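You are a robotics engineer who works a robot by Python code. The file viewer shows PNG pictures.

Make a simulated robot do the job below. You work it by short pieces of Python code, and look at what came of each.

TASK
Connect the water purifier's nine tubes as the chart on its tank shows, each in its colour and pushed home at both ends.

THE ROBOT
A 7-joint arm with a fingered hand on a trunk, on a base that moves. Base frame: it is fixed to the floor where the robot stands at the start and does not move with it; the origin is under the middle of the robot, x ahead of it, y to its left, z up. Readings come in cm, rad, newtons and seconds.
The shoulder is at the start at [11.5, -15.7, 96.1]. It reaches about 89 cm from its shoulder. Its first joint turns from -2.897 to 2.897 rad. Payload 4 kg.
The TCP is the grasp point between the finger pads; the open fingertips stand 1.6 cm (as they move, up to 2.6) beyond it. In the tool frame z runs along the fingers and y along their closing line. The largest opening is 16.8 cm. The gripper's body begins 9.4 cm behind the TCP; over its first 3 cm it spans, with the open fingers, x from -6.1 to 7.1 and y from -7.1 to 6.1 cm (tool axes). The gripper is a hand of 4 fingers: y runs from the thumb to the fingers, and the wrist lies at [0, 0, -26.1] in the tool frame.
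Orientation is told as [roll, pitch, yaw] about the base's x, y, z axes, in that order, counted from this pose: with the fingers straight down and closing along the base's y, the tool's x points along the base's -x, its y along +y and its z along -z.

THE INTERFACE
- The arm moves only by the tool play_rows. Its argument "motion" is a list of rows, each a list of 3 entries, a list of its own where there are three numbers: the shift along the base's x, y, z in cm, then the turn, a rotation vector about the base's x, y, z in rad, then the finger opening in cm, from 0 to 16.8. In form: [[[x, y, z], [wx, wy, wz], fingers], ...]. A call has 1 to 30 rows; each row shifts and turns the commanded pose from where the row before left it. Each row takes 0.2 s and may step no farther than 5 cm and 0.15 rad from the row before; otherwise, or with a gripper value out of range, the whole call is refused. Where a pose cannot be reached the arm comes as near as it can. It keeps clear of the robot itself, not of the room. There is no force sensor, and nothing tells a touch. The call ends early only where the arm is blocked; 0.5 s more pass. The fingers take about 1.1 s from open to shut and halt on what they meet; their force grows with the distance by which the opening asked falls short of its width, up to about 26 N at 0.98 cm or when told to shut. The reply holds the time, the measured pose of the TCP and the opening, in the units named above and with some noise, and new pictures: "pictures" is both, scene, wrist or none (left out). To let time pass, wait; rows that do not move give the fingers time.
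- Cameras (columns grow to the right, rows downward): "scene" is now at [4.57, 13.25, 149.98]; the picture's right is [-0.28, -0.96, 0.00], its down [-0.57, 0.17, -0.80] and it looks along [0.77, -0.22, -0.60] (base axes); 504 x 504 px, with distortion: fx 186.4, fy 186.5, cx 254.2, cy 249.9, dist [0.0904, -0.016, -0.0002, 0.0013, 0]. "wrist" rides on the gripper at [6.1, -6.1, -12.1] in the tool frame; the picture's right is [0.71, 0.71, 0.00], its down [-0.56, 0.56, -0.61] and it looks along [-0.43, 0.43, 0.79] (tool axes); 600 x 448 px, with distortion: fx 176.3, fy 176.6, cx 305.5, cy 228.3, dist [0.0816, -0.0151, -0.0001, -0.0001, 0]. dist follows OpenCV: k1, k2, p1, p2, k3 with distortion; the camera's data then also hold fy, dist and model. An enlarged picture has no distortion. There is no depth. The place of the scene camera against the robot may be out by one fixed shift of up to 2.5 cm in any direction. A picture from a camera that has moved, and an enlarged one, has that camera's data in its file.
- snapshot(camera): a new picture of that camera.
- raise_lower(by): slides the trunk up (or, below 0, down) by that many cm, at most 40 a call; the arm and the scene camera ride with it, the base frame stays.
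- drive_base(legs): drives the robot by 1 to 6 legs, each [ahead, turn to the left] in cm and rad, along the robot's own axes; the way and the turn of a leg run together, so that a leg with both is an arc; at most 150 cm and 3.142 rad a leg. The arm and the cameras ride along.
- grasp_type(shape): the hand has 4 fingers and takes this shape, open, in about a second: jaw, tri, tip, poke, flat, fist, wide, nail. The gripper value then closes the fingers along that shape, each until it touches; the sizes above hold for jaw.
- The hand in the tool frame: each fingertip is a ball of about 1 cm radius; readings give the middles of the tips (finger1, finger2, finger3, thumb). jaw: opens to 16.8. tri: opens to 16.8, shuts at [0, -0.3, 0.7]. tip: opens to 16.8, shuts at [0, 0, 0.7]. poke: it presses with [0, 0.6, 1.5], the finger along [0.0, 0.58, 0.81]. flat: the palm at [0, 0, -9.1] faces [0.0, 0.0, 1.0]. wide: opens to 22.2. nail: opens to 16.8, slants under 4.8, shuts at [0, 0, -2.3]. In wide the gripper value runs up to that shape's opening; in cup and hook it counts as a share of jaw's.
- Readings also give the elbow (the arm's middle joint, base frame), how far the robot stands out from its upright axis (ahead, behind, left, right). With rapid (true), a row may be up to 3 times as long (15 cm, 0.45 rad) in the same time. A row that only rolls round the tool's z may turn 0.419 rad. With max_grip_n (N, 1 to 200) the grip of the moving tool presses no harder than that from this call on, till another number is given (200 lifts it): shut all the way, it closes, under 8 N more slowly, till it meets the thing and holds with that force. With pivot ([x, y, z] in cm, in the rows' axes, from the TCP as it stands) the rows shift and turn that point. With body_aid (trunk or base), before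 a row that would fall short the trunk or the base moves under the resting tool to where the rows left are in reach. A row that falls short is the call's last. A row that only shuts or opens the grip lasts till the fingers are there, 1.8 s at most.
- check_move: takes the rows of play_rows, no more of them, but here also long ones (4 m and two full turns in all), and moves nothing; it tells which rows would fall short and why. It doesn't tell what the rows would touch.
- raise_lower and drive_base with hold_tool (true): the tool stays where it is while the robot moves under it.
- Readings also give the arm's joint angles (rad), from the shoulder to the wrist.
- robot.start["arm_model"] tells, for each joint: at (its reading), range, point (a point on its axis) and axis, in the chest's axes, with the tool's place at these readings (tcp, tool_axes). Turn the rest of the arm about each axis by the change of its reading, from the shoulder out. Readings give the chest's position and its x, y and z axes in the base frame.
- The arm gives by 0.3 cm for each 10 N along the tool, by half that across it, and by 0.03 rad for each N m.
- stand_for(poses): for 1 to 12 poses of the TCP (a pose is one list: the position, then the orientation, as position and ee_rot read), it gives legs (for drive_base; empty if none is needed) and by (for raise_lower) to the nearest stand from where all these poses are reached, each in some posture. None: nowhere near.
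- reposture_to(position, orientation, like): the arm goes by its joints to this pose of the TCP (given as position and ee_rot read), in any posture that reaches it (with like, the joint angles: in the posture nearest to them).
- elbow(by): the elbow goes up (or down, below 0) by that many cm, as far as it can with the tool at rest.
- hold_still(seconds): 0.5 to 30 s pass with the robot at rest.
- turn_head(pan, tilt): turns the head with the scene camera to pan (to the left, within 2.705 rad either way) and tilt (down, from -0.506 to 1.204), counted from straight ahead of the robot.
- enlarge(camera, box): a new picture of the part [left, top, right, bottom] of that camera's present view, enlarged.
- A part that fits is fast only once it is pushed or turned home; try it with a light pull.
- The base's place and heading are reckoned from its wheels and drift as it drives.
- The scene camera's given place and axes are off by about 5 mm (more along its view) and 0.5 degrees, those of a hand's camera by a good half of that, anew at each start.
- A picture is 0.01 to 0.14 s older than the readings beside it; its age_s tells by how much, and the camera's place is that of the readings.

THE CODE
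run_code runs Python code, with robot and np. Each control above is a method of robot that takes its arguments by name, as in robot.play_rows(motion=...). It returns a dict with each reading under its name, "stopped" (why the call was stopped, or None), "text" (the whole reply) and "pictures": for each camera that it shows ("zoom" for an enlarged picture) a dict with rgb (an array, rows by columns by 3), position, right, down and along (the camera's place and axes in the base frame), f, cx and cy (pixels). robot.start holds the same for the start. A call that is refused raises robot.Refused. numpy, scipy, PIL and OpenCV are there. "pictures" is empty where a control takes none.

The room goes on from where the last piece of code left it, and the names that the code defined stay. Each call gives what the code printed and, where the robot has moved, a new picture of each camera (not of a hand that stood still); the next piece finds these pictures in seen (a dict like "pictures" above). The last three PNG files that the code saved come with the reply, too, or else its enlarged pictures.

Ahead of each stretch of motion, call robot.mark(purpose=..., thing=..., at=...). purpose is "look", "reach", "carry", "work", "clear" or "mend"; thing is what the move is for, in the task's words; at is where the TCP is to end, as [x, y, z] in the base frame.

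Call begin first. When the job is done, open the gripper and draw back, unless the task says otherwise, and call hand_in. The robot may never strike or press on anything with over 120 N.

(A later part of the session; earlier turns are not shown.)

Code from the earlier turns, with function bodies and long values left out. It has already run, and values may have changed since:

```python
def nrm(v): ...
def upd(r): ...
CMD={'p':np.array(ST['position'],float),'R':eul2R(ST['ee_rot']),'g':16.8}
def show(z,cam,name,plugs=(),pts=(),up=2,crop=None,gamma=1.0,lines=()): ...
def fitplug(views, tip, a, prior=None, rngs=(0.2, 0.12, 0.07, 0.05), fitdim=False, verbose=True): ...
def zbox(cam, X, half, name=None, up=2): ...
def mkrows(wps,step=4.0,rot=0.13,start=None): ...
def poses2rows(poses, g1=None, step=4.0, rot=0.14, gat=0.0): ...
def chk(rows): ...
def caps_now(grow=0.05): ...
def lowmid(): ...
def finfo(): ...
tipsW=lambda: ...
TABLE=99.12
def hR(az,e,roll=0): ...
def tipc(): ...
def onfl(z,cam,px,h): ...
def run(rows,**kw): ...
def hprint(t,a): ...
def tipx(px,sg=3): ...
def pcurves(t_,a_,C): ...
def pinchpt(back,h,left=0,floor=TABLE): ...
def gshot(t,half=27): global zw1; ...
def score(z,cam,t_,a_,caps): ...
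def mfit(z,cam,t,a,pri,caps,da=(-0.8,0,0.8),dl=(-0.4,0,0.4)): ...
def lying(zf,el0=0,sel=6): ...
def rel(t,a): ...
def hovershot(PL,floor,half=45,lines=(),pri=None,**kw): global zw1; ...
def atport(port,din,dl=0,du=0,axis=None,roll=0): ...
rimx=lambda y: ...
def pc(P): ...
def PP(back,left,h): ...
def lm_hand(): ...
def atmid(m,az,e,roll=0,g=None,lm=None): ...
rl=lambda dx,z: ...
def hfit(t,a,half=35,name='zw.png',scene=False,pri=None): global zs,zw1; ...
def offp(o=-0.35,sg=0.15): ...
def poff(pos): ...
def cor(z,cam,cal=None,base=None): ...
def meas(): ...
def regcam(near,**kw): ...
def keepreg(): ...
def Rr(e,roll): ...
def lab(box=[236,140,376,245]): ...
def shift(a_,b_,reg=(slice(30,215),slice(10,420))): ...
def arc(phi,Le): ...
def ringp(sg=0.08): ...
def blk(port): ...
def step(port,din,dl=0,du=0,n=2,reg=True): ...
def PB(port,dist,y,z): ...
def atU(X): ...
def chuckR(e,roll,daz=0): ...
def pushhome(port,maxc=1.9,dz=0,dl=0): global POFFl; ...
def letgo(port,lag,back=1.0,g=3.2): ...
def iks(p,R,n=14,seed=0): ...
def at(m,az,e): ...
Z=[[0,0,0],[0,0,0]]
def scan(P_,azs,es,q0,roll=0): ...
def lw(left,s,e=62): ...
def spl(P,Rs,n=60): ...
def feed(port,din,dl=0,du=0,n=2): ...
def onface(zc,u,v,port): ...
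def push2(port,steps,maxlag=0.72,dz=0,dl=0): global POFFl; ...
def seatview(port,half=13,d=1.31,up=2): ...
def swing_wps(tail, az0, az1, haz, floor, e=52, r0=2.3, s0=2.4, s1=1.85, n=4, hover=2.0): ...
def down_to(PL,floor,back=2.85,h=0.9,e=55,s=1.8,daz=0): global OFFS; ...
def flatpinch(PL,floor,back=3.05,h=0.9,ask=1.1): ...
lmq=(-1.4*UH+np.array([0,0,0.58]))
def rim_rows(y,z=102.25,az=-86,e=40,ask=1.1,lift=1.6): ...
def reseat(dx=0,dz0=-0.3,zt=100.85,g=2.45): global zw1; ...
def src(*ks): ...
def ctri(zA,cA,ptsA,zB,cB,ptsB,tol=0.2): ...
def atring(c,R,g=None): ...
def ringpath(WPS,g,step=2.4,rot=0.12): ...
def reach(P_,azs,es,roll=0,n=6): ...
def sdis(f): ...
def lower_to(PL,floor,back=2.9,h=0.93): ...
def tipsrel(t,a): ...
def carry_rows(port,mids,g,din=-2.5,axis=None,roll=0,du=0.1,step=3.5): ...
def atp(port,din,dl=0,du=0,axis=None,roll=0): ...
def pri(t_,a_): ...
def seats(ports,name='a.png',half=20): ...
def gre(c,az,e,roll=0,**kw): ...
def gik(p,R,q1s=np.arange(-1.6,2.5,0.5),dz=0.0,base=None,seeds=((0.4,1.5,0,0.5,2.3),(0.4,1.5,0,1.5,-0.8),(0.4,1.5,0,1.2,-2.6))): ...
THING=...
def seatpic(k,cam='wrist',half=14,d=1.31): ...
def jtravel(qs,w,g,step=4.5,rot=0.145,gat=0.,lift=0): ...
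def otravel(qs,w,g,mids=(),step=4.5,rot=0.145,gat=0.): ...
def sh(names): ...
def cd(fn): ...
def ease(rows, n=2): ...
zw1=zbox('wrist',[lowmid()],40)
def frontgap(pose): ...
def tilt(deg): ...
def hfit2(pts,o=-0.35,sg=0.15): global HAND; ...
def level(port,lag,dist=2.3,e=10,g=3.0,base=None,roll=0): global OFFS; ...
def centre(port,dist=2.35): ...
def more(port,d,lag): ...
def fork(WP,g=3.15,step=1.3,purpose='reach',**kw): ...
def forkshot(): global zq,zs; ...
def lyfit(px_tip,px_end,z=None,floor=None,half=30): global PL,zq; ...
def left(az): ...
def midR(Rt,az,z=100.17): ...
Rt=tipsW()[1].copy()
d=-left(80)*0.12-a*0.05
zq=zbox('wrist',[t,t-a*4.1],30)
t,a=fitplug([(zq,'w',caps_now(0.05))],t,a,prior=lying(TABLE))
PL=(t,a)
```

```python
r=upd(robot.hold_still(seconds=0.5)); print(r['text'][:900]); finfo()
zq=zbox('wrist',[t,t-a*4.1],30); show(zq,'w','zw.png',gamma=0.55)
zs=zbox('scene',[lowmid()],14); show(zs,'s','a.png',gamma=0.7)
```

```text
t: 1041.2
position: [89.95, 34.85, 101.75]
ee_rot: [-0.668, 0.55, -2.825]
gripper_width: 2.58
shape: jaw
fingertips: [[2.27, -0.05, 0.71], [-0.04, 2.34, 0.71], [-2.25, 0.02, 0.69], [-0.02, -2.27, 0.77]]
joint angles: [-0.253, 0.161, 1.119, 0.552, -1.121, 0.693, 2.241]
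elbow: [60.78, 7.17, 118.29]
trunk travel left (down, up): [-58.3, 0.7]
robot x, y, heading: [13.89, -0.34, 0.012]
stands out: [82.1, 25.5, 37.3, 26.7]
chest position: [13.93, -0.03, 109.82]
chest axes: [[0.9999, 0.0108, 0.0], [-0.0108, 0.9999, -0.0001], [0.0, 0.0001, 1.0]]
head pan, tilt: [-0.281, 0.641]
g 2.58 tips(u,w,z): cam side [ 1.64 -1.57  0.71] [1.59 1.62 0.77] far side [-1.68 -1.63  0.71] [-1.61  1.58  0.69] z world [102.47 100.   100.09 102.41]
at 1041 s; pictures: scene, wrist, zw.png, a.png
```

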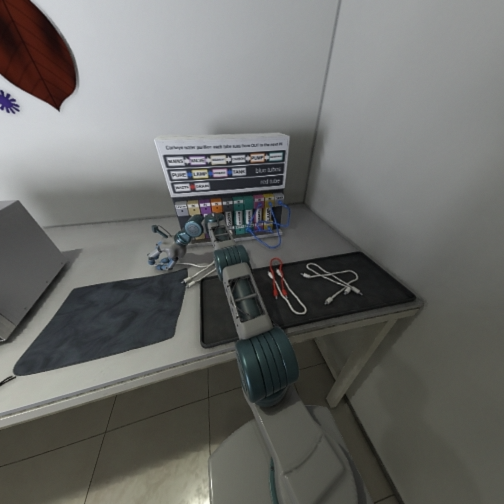

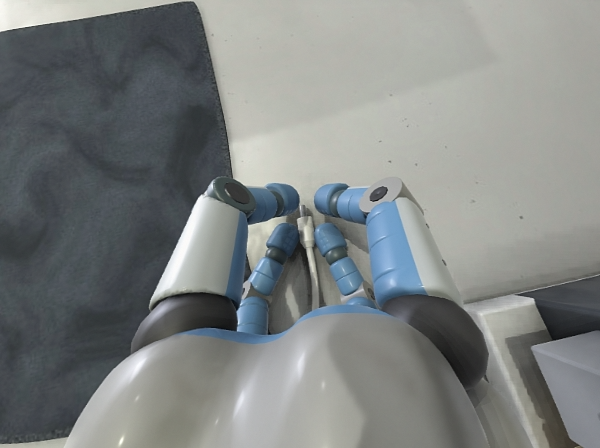

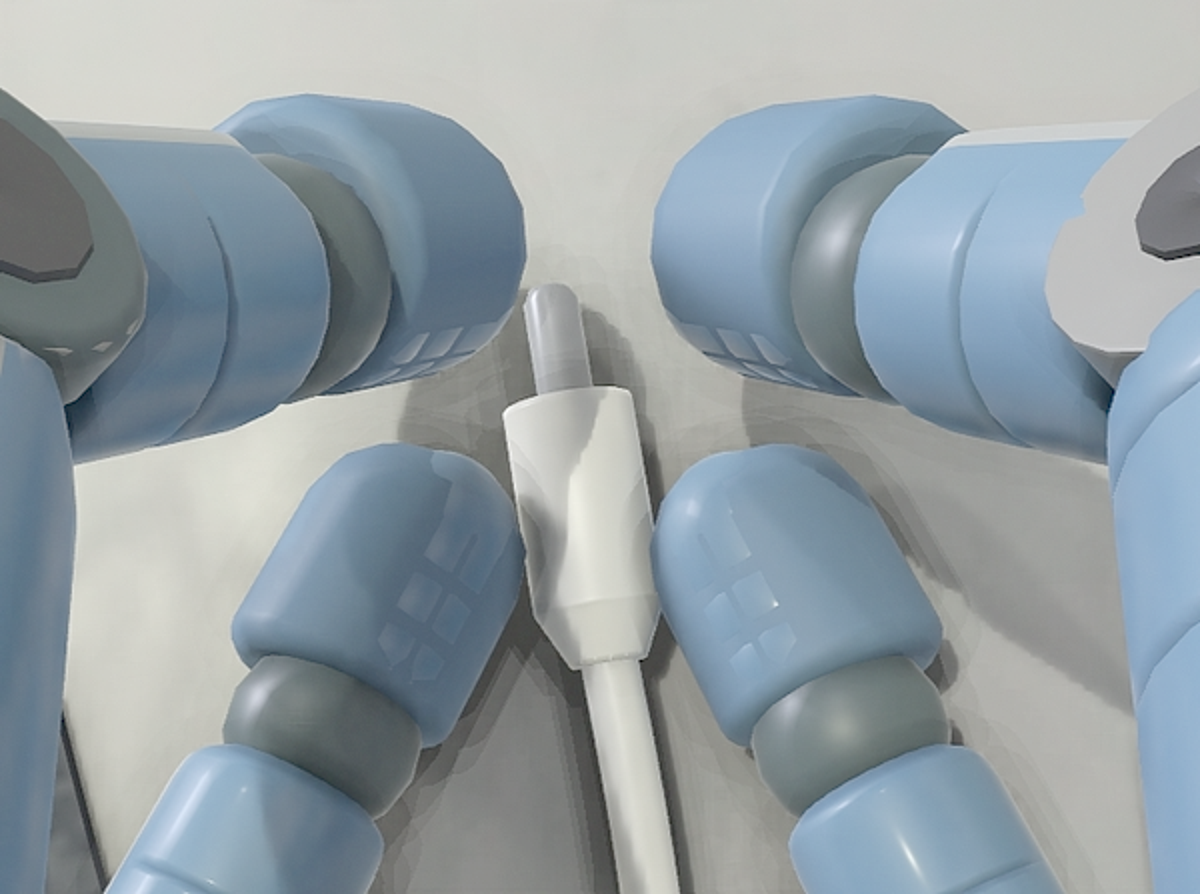

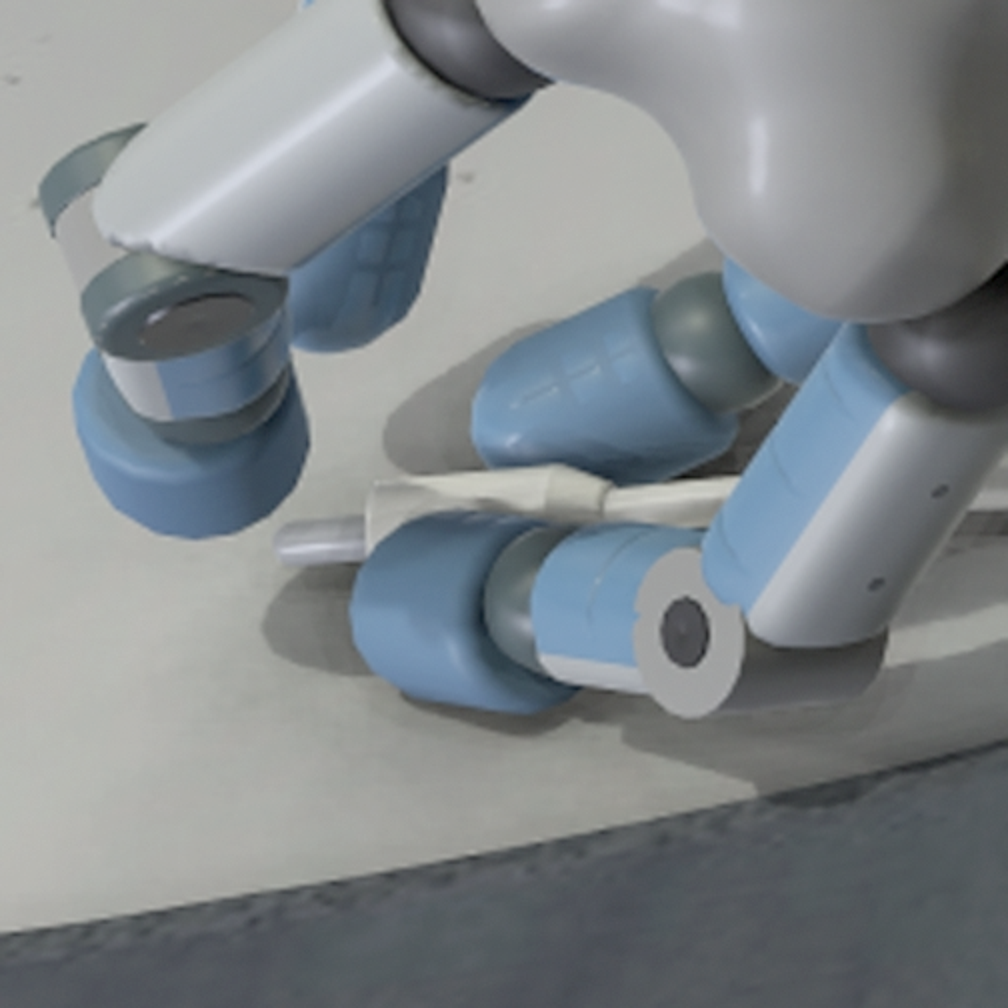

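```python
OFFS=np.array([-0.3,0.38,0.3])
rr_,p_=rim_rows(10.5,az=82,e=44,ask=1.3,lift=2.4); c=chk(rr_)
if 'every row' in c['text']:
    robot.mark(purpose='carry',thing=THING,at=p_.tolist())
    run([Z+[1.3]]*2+rr_,max_grip_n=8); finfo(); print(lowmid())
    RIML=[[np.array([rimx(y_)+0.24,y_,100.75]) for y_ in np.linspace(2,18,9)]]
    zq=zbox('wrist',[lowmid()],45); show(zq,'w','zw.png',gamma=0.55,lines=RIML)
    zs=zbox('scene',[[70,25,100],[98,-12,104]],10); show(zs,'s','a.png',gamma=0.8)
```

```text
17 rows: would fall short: row 3 (row 3: the arm can't take that pose from this posture; short by 0.9 cm and 0.0 rad; another posture of the arm reaches the last pose; with body_aid the robot looks for a place from which the rows are in re
at 1041 s; pictures: scene, wrist
```

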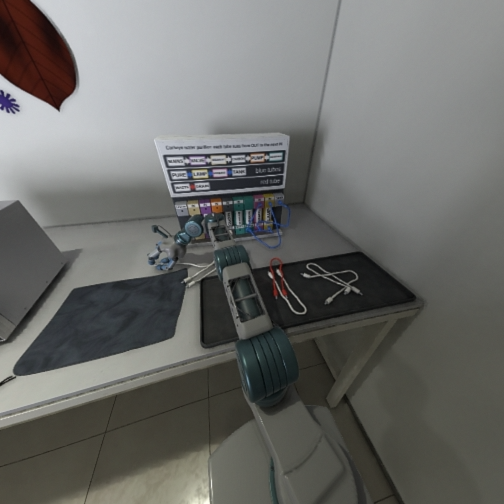

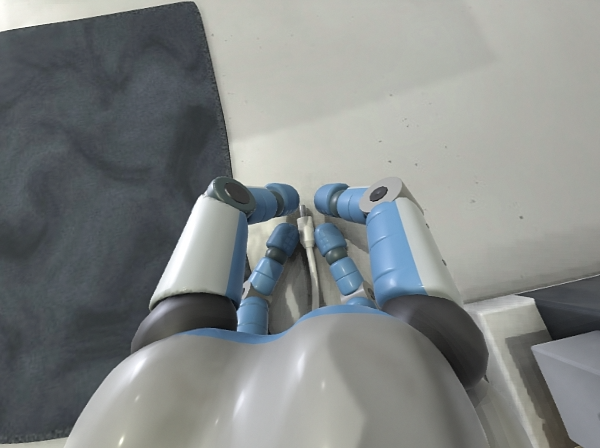

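```python
def rim_rows2(y,az,e=44,z=102.25,ask=1.3,mids=(),x=None,step=2.4):
    p_,R_,_=atmid([rimx(y)+0.28 if x is None else x,y,z],az,e,lm=lmq)
    P=[CMD['p'].copy()];Rs=[CMD['R']]
    for d_,az_,e_ in mids: P.append(CMD['p']+np.array(d_,float)); Rs.append(hR(az_,e_))
    P.append(p_);Rs.append(R_); rows=poses2rows(spl(P,Rs),None,step=step,rot=0.12)
    d,r_,g=rows[0]; rows=[[(np.array(d)*f_).tolist(),(np.array(r_)*f_).tolist(),g] for f_ in (0.35,0.65)]+rows[1:]
    rows=ease(rows,1)
    for r_ in rows: r_[2]=ask
    return rows,p_
rr_,p_=rim_rows2(10.5,82,mids=[([-1.0,-1.0,1.3],72,42),([-5,-6,3.6],70,42),([-11.5,-16,4.2],76,43)]); c=chk(rr_)
if 'every row' in c['text']:
    robot.mark(purpose='carry',thing=THING,at=p_.tolist())
    run([Z+[1.3]]*2+rr_,max_grip_n=8); finfo(); print(lowmid())
    RIML=[[np.array([rimx(y_)+0.24,y_,100.75]) for y_ in np.linspace(2,18,9)]]
    zq=zbox('wrist',[lowmid()],45); show(zq,'w','zw.png',gamma=0.55,lines=RIML)
    zs=zbox('scene',[[70,25,100],[98,-12,104]],10); show(zs,'s','a.png',gamma=0.8)
```

```text
16 rows: every row is in reach
t 1045.7 stop None cmd [ 75.79  10.67 103.36] read-cmd [-0.7   0.41  0.23] g 1.81 q [-0.23  0.75  0.53  1.6  -1.35  0.81  1.57]
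   err [-0.5   0.46  0.38] [ 0.    0.01 -0.01]
g 1.81 tips(u,w,z): cam side [ 0.62 -0.75  0.27] [0.86 0.89 0.42] far side [-1.24 -1.24  0.67] [-1.26  1.33  0.54] z world [103.97 102.34 102.43 104.05]
[ 75.18  10.58 102.4 ]
at 1047 s; pictures: scene, wrist, zw.png, a.png
```

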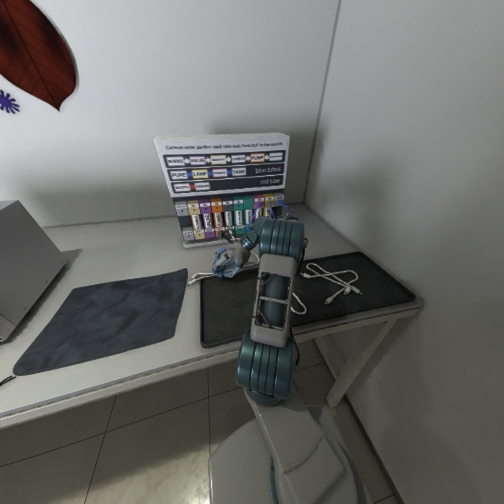

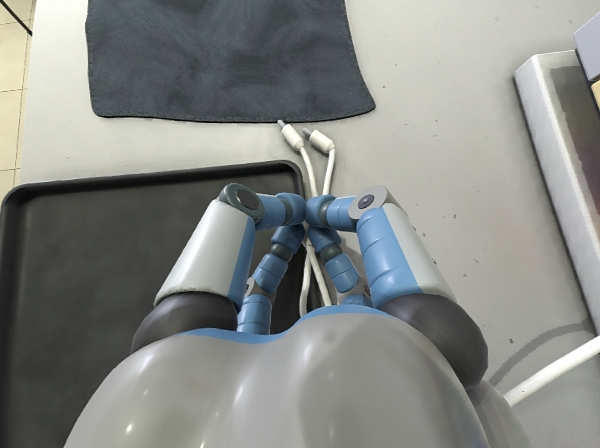

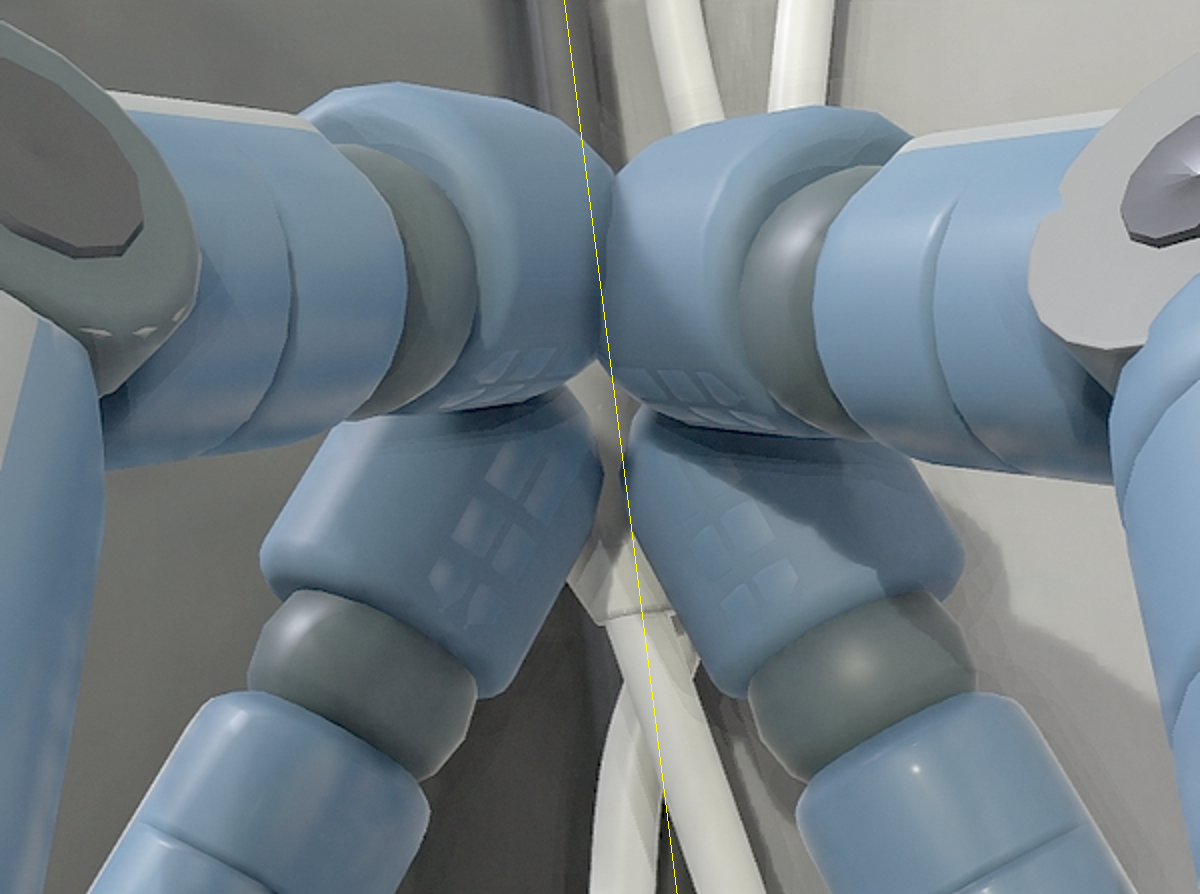

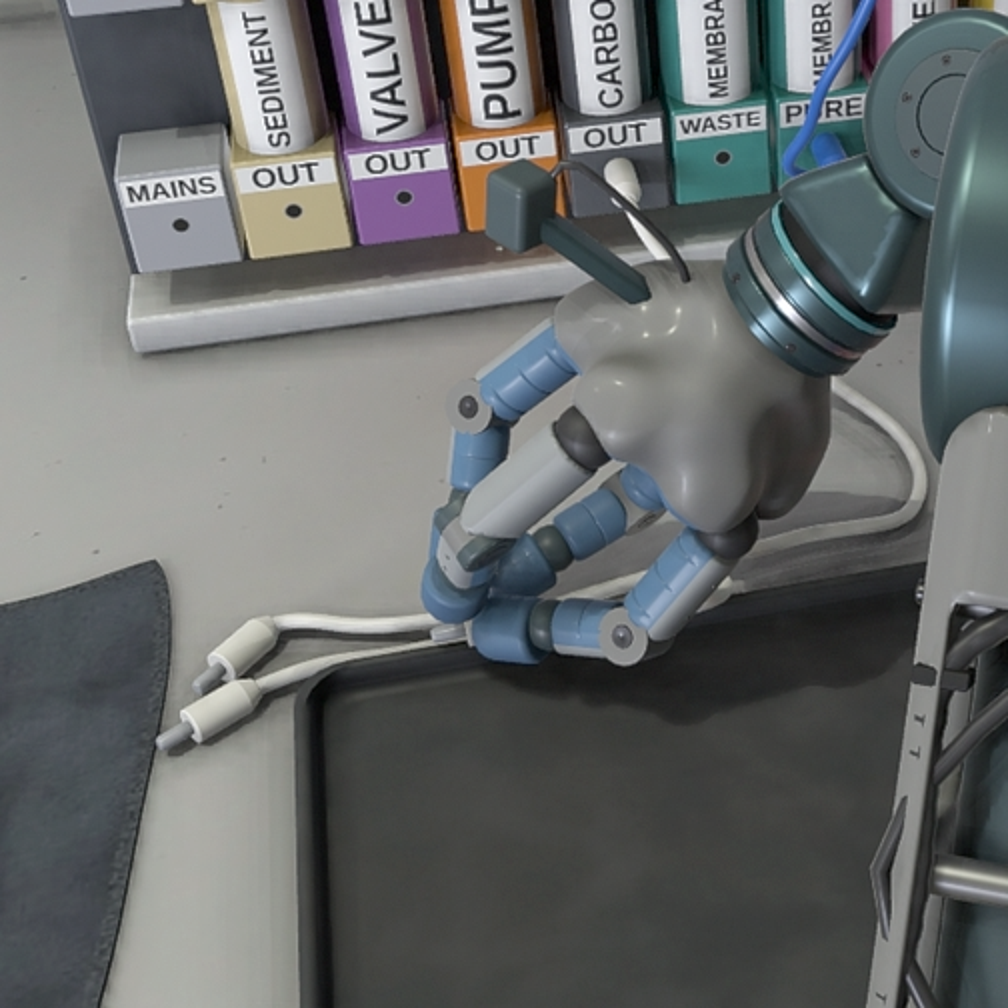

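```python
zA=robot.enlarge(camera='wrist',box=[215,100,415,340])['pictures']['zoom']; show(zA,'w','zw.png',gamma=0.55,lines=RIML,up=2)
zs=zbox('scene',[[74,16,100],[78,-6,100]],6); show(zs,'s','a.png',gamma=0.6,lines=[[np.array([rimx(y_)+0.24,y_,100.75]) for y_ in np.linspace(-10,18,9)]],pts=[[rimx(y_)+0.24,y_,100.75] for y_ in (-5,0,5,10,15)]); print(zA['rgb'].shape)
```

```text
(447, 600, 3)
at 1047 s; pictures: zw.png, a.png
```

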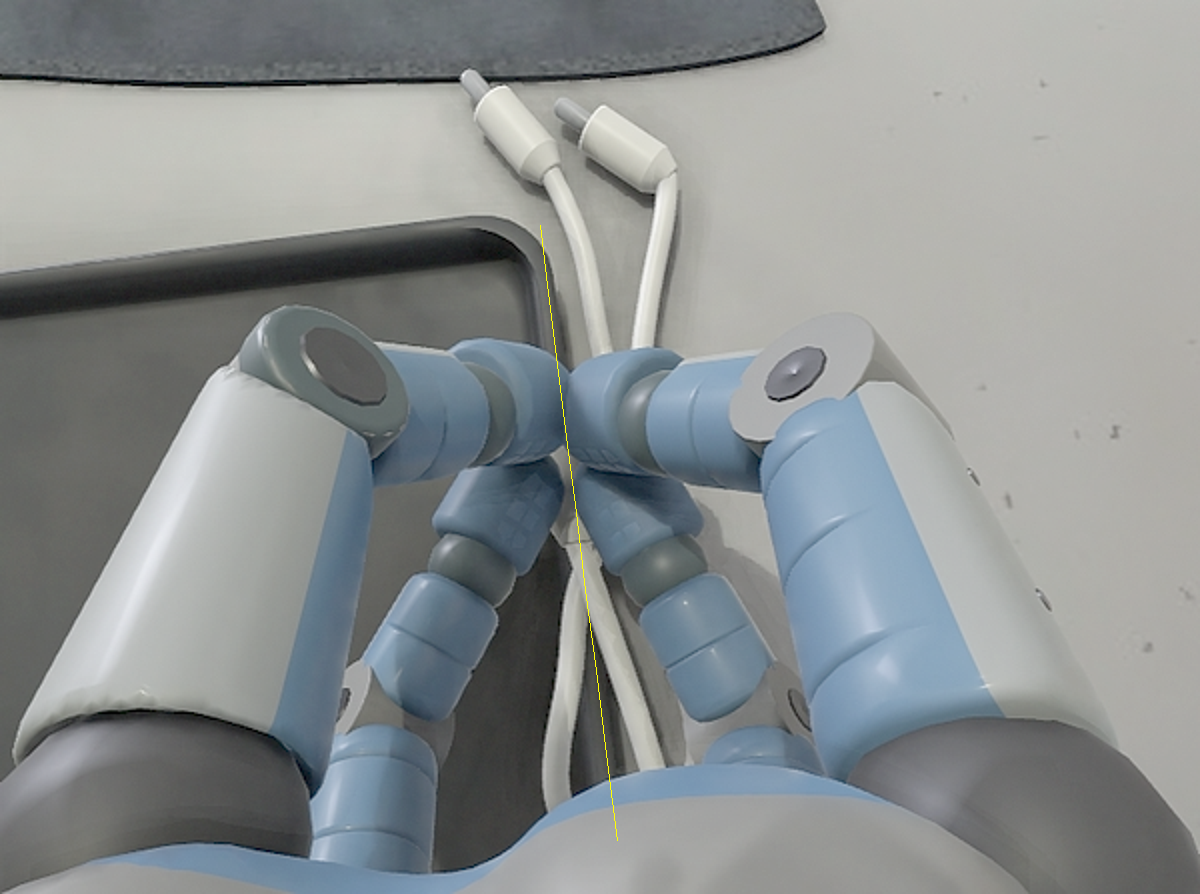

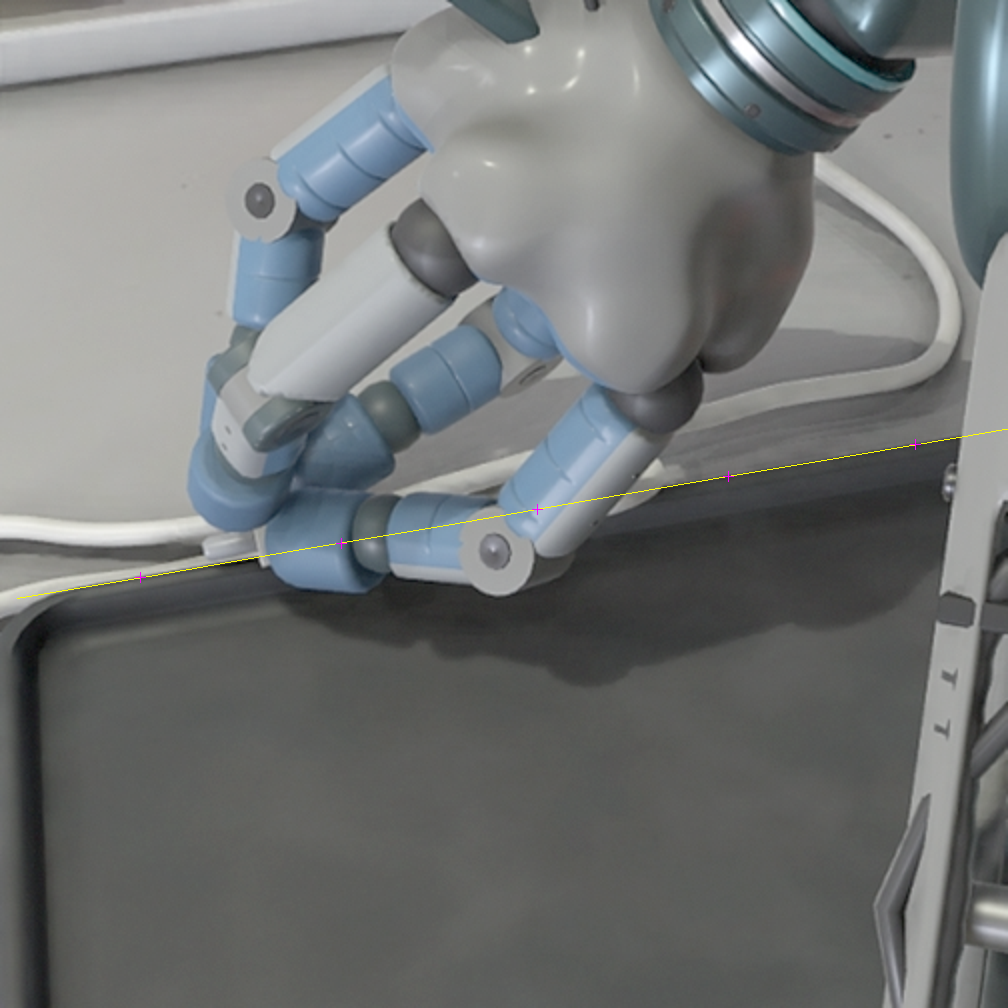

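```python
m=lowmid(); d=np.array([rimx(15.3)+0.24-m[0]-0.1,15.3-m[1],0]); print(d)
robot.mark(purpose='carry',thing=THING,at=(CMD['p']+d).tolist())
run([[(d*0.2+[0,0,0.4]).tolist(),[0,0,0],1.3],[(d*0.35+[0,0,0.1]).tolist(),[0,0,0],1.3],[(d*0.3+[0,0,-0.15]).tolist(),[0,0,0],1.3],[(d*0.15+[0,0,-0.25]).tolist(),[0,0,0],1.3]],max_grip_n=8); finfo(); print(lowmid())
zq=zbox('wrist',[lowmid()],45); show(zq,'w','zw.png',gamma=0.55,lines=RIML)
zs=zbox('scene',[lowmid()],16); show(zs,'s','a.png',gamma=0.6)
```

```text
[0.22 4.7  0.  ]
t 1047.8 stop None cmd [ 76.01  15.37 103.46] read-cmd [-0.45  0.54  0.39] g 1.78 q [-0.28  0.69  0.48  1.68 -1.24  0.74  1.54]
   err [-0.42  0.62  0.42] [ 0.    0.01 -0.01]
g 1.78 tips(u,w,z): cam side [ 0.62 -0.75  0.27] [0.86 0.89 0.42] far side [-1.1  -1.05  0.5 ] [-1.06  1.1   0.48] z world [104.14 102.74 102.79 104.22]
[ 75.51  15.57 102.76]
at 1048 s; pictures: scene, wrist, zw.png, a.png
```

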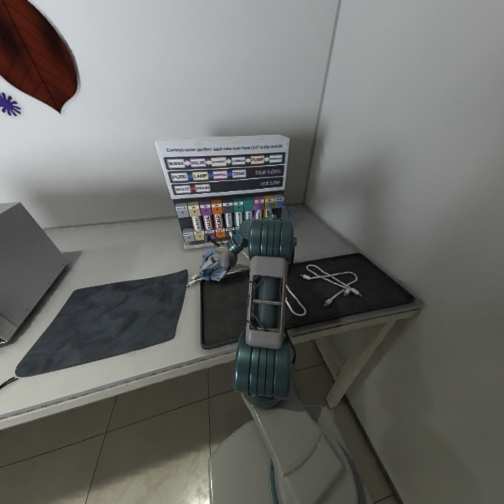

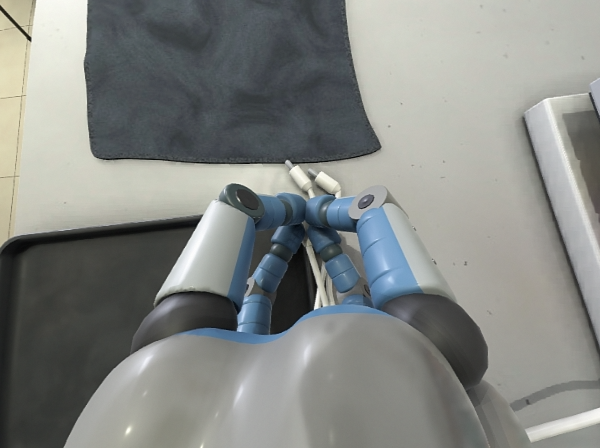

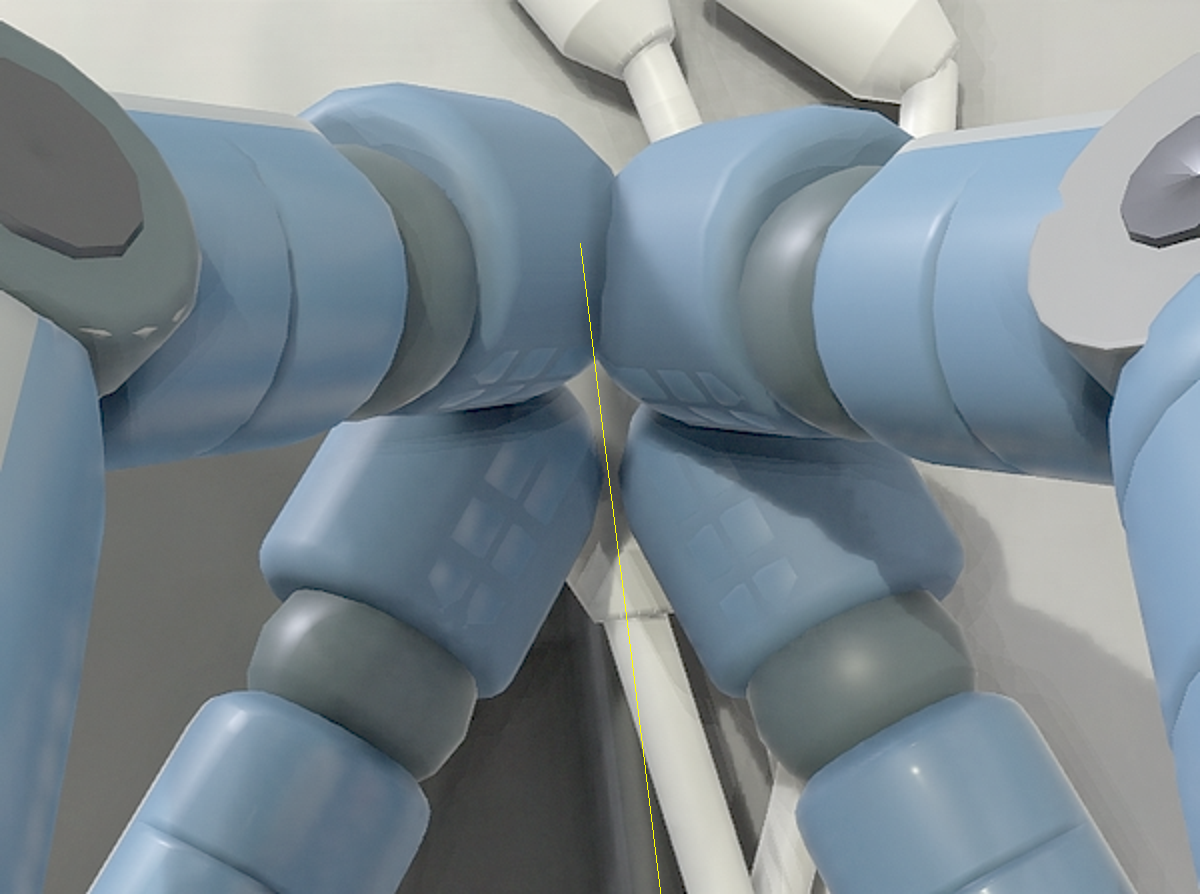

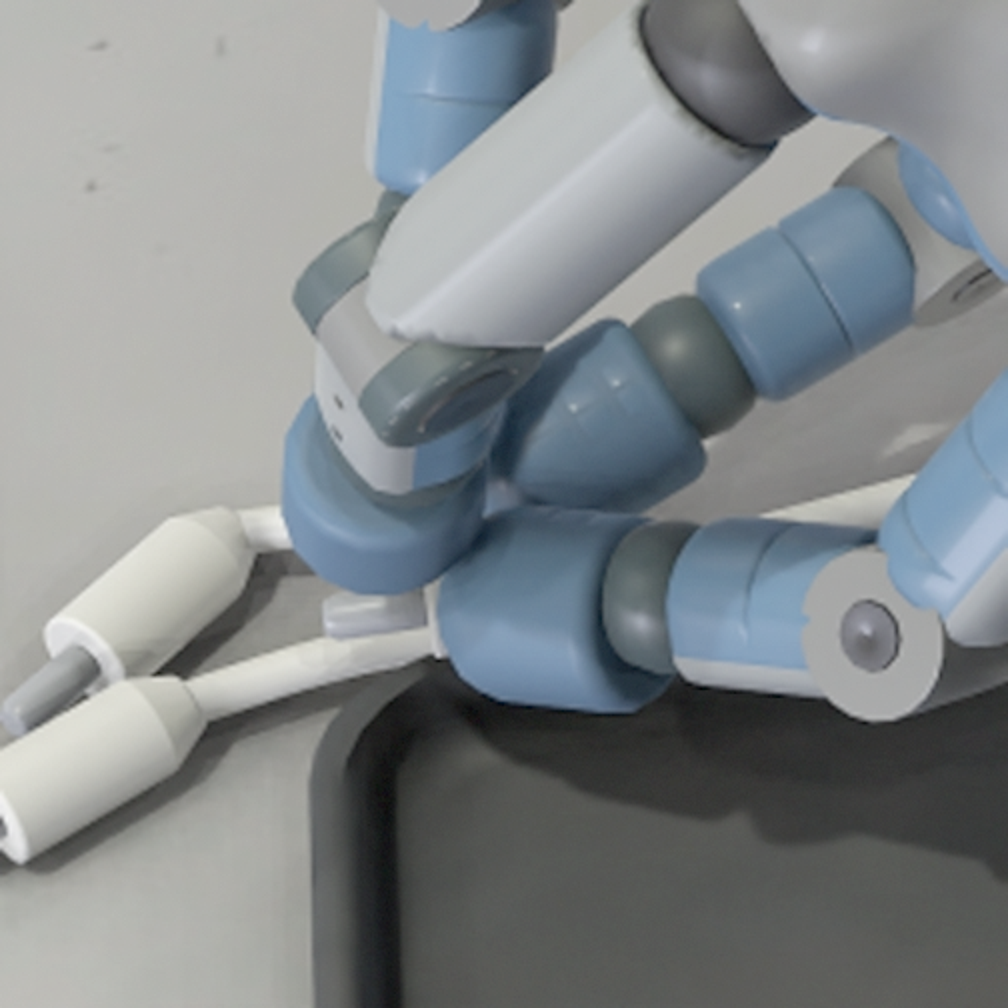

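```python
robot.mark(purpose='reach',thing=THING,at=(CMD['p']+[-0.27,-0.4,-1.7]).tolist())
run([[[-0.27,-0.4,-0.1],[0,0,0],1.3]],max_grip_n=8,quiet=True)
reseat(dx=0,dz0=-0.42,zt=100.8,g=2.9)
```

```text
t 1051.6 stop None cmd [ 75.74  14.97 102.37] read-cmd [-0.38  0.39  0.41] g 3.01 q [-0.29  0.7   0.49  1.71 -1.21  0.73  1.49]
   err [-0.44  0.42  0.28] [ 0.    0.01 -0.01]
g 3.01 tips(u,w,z): cam side [ 1.68 -1.65  0.65] [1.73 1.75 0.58] far side [-1.7  -1.57  0.75] [-1.75  1.69  0.62] z world [103.4  100.9  100.97 103.5 ]
[ 75.12  14.71 100.94]
at 1052 s; pictures: scene, wrist, zw.png
```

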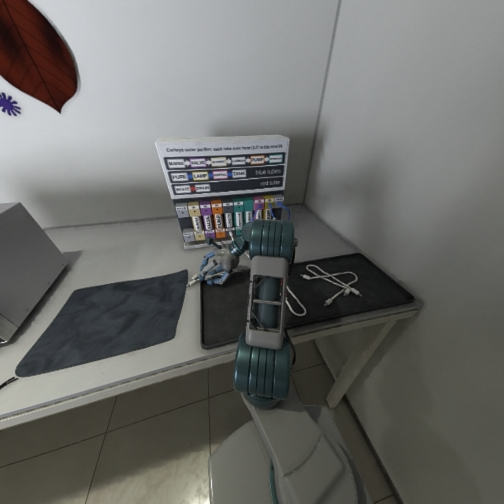

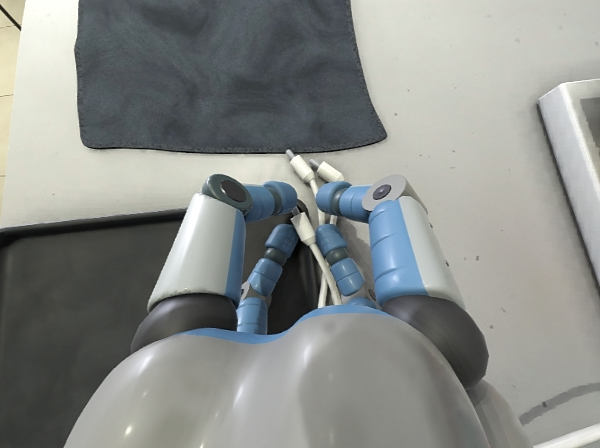

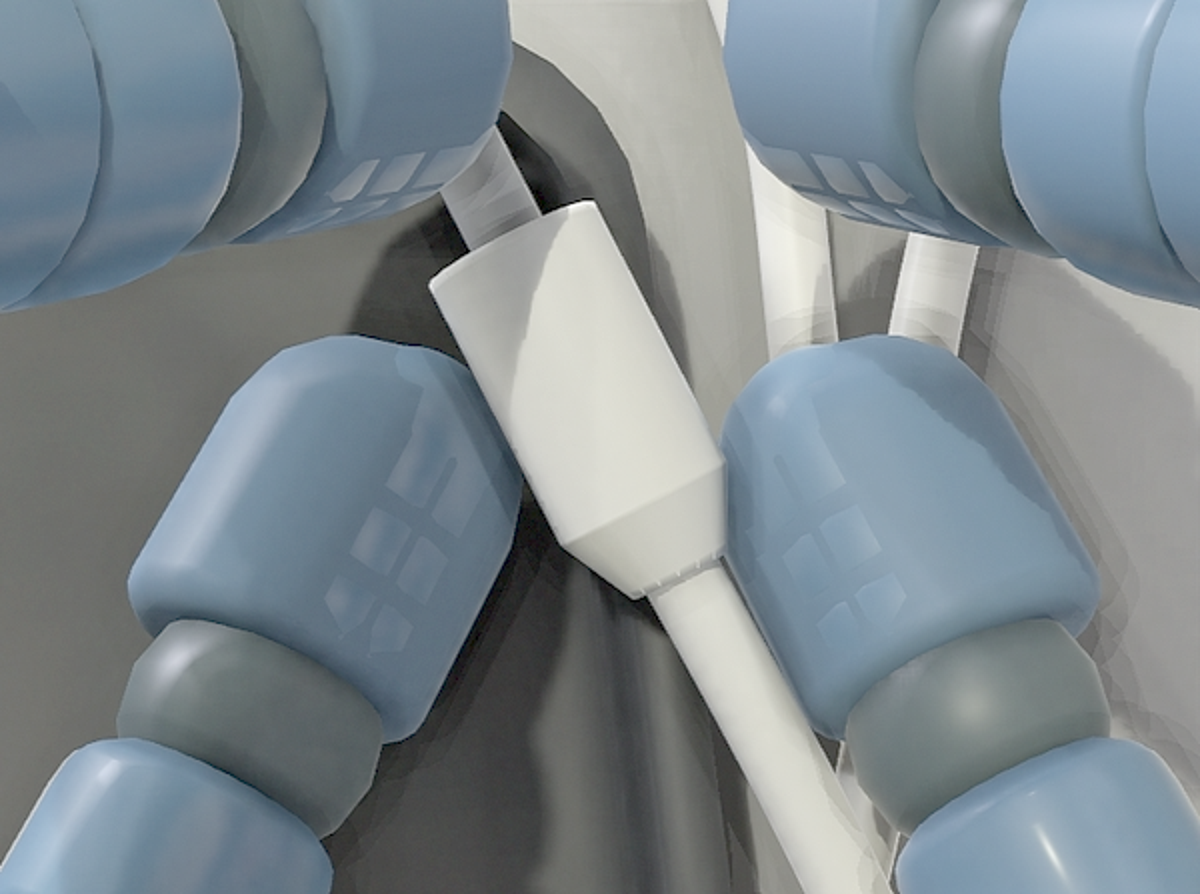

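```python
zq=zw1; X=onfl(zq,'w',[(512,238),(683,578)],101.45); a=nrm(X[0]-X[1]); t=X[0]+a*1.31
t,a=fitplug([(zq,'w',caps_now(0.05))],t,a,prior=lambda t_,a_:[((t_-a_*2.6)[2]-101.45)/0.1,a_[2]/0.15]); PL=(t,a); tipsrel(t,a)
OFFS=meas()[0]-CMD['p']; dR=meas()[1]@CMD['R'].T
m=lowmid()+left(0)*0.15; m[2]=100.8
w=atmid(m,90,38); rows=mkrows([(w[0],w[1],2.9)],rot=0.07); c=chk(rows)
if 'every row' in c['text']:
    run(rows,max_grip_n=3); finfo()
    zq=zbox('wrist',[lowmid()],38); show(zq,'w','zw.png',[PL],gamma=0.5)
```

```text
fit tip [ 74.25  17.54 101.87] az,el [108.4   5.9] n [50] med 0.32 sd [0.01 0.01 0.07] [0.2  0.92] {}
tips back,left,up [[1.49, -2.54, 1.69], [3.72, -1.42, -0.59], [2.35, 1.54, -0.66], [-0.05, 0.5, 1.64]] dist [3.05 1.53 1.68 1.71]
3 rows: every row is in reach
t 1053.0 stop None cmd [ 75.62  14.96 102.29] read-cmd [-0.59  0.38  0.5 ] g 3.04 q [-0.18  0.59  0.66  1.54 -1.41  0.75  1.53]
   err [-0.53  0.44  0.36] [-0.    0.01 -0.  ]
g 3.04 tips(u,w,z): cam side [ 1.68 -1.65  0.65] [1.73 1.75 0.58] far side [-1.7  -1.57  0.75] [-1.75  1.69  0.62] z world [103.57 100.85 100.92 103.67]
at 1053 s; pictures: scene, wrist, zw.png
```

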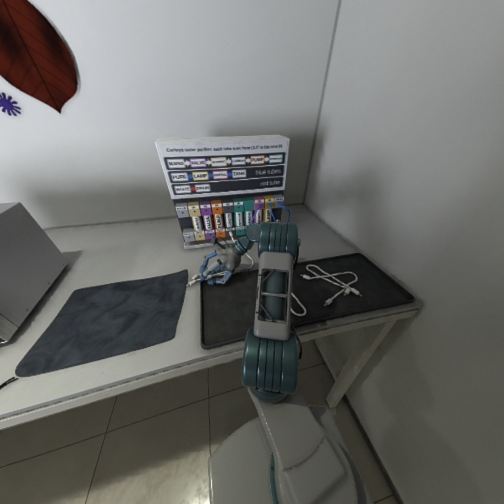

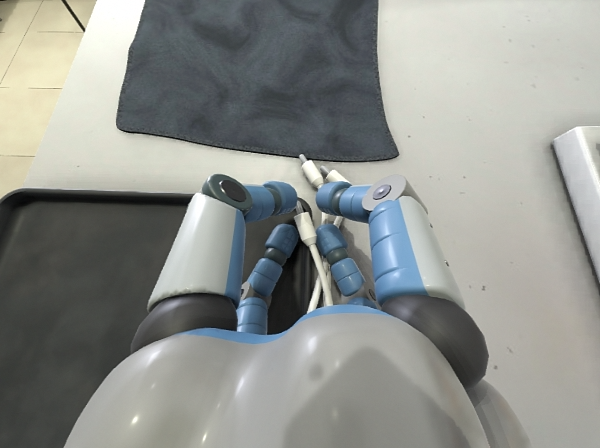

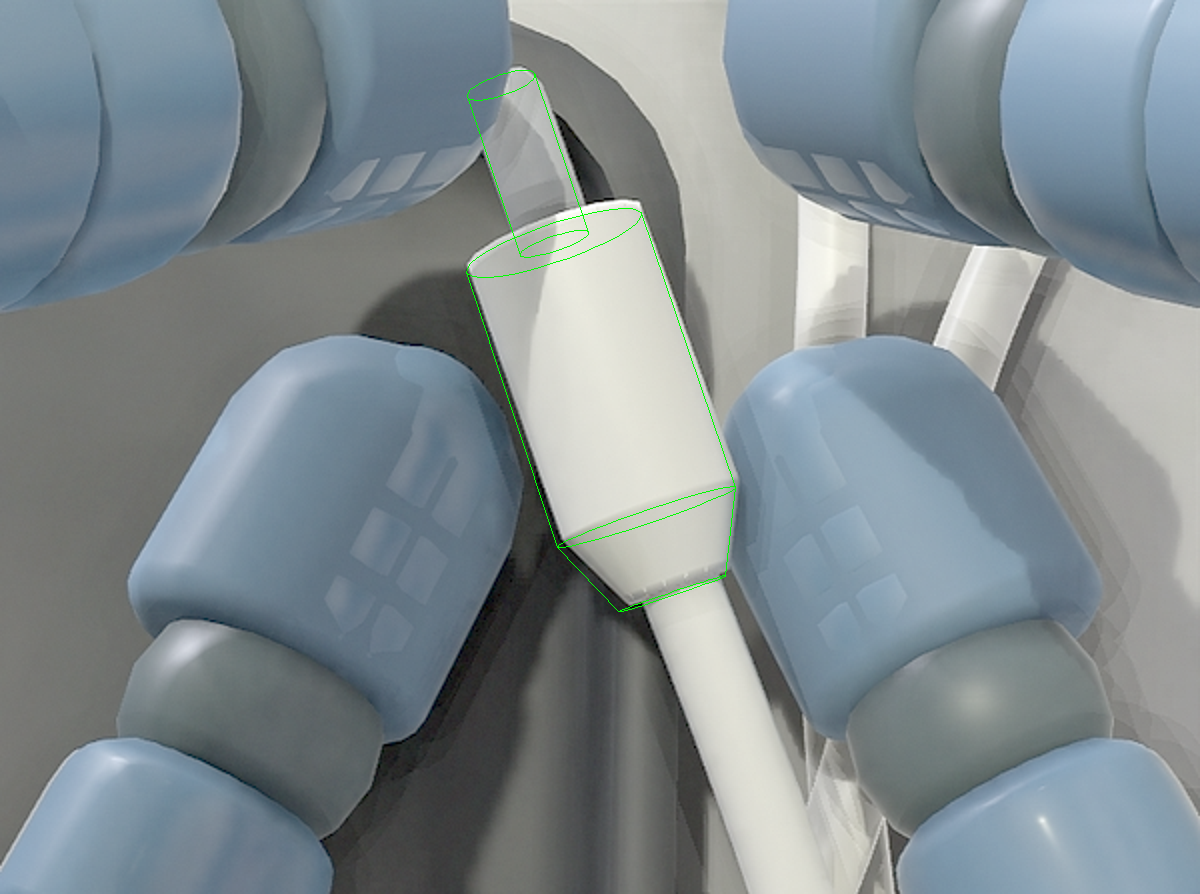

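```python
run([[[0,-0.15,-0.08],[0,0,0],2.1],Z+[2.1]],max_grip_n=3); finfo()
zq=zbox('wrist',[lowmid()],38); show(zq,'w','zw.png',gamma=0.5)
```

```text
t 1053.8 stop None cmd [ 75.62  14.81 102.21] read-cmd [-0.51  0.42  0.49] g 2.95 q [-0.13  0.52  0.64  1.58 -1.38  0.74  1.51]
   err [-0.53  0.32  0.41] [-0.01  0.01 -0.  ]
g 2.95 tips(u,w,z): cam side [ 1.44 -1.43  0.51] [1.53 1.58 0.56] far side [-1.38 -1.48  0.55] [-1.48  1.44  0.48] z world [103.43 101.19 101.17 103.5 ]
at 1054 s; pictures: scene, wrist, zw.png
```

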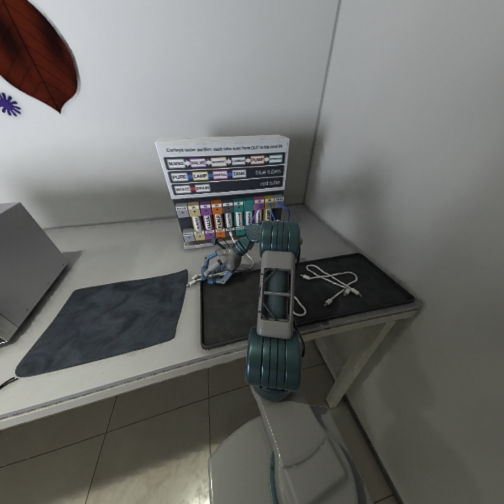

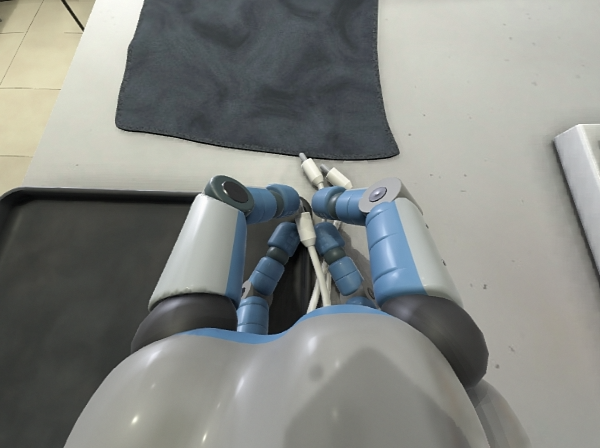

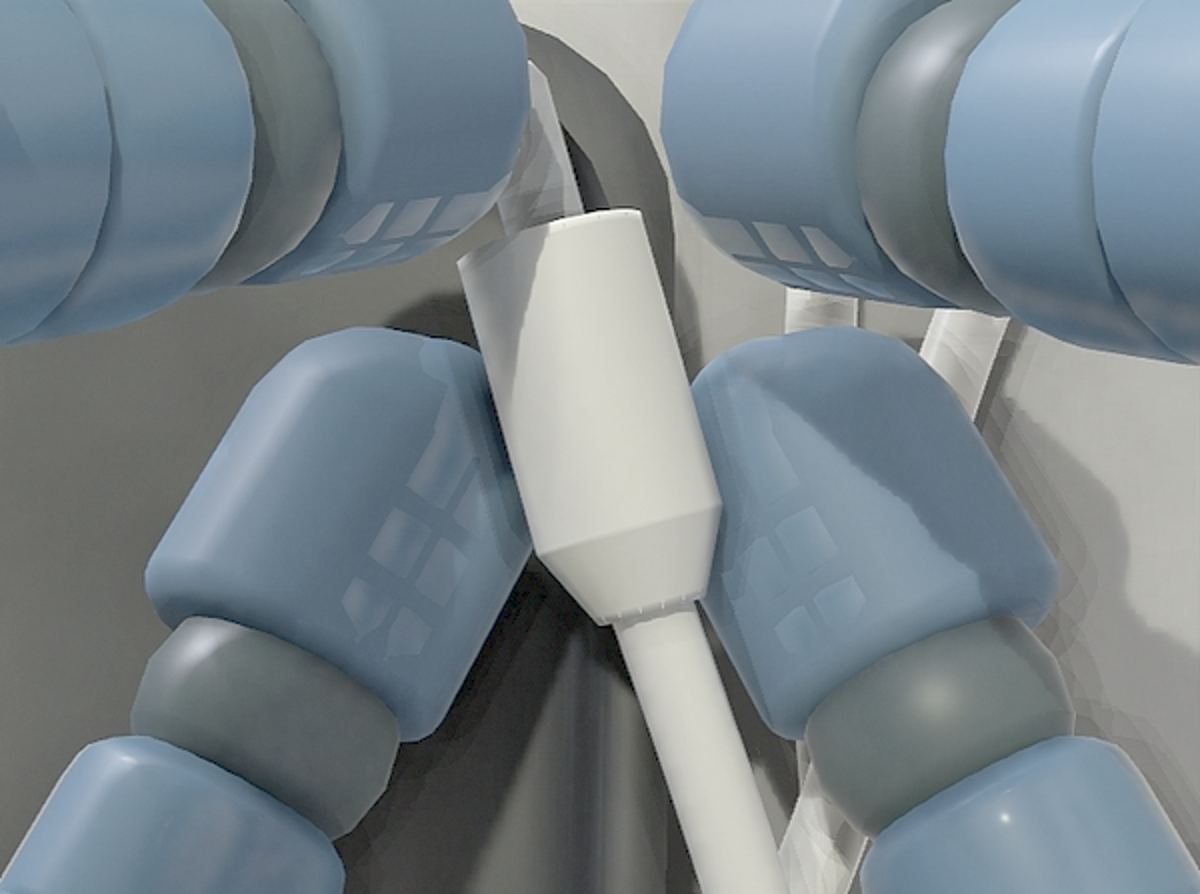

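```python
run([Z+[1.5]]*2,max_grip_n=6,quiet=True); finfo()
zq=zbox('wrist',[lowmid()],38); show(zq,'w','a.png',gamma=0.5)
```

```text
g 2.67 tips(u,w,z): cam side [ 1.12 -1.06  0.28] [1.41 1.38 0.46] far side [-1.15 -1.05  0.4 ] [-1.15  1.07  0.38] z world [103.32 101.46 101.49 103.46]
at 1057 s; pictures: scene, wrist, a.png
```

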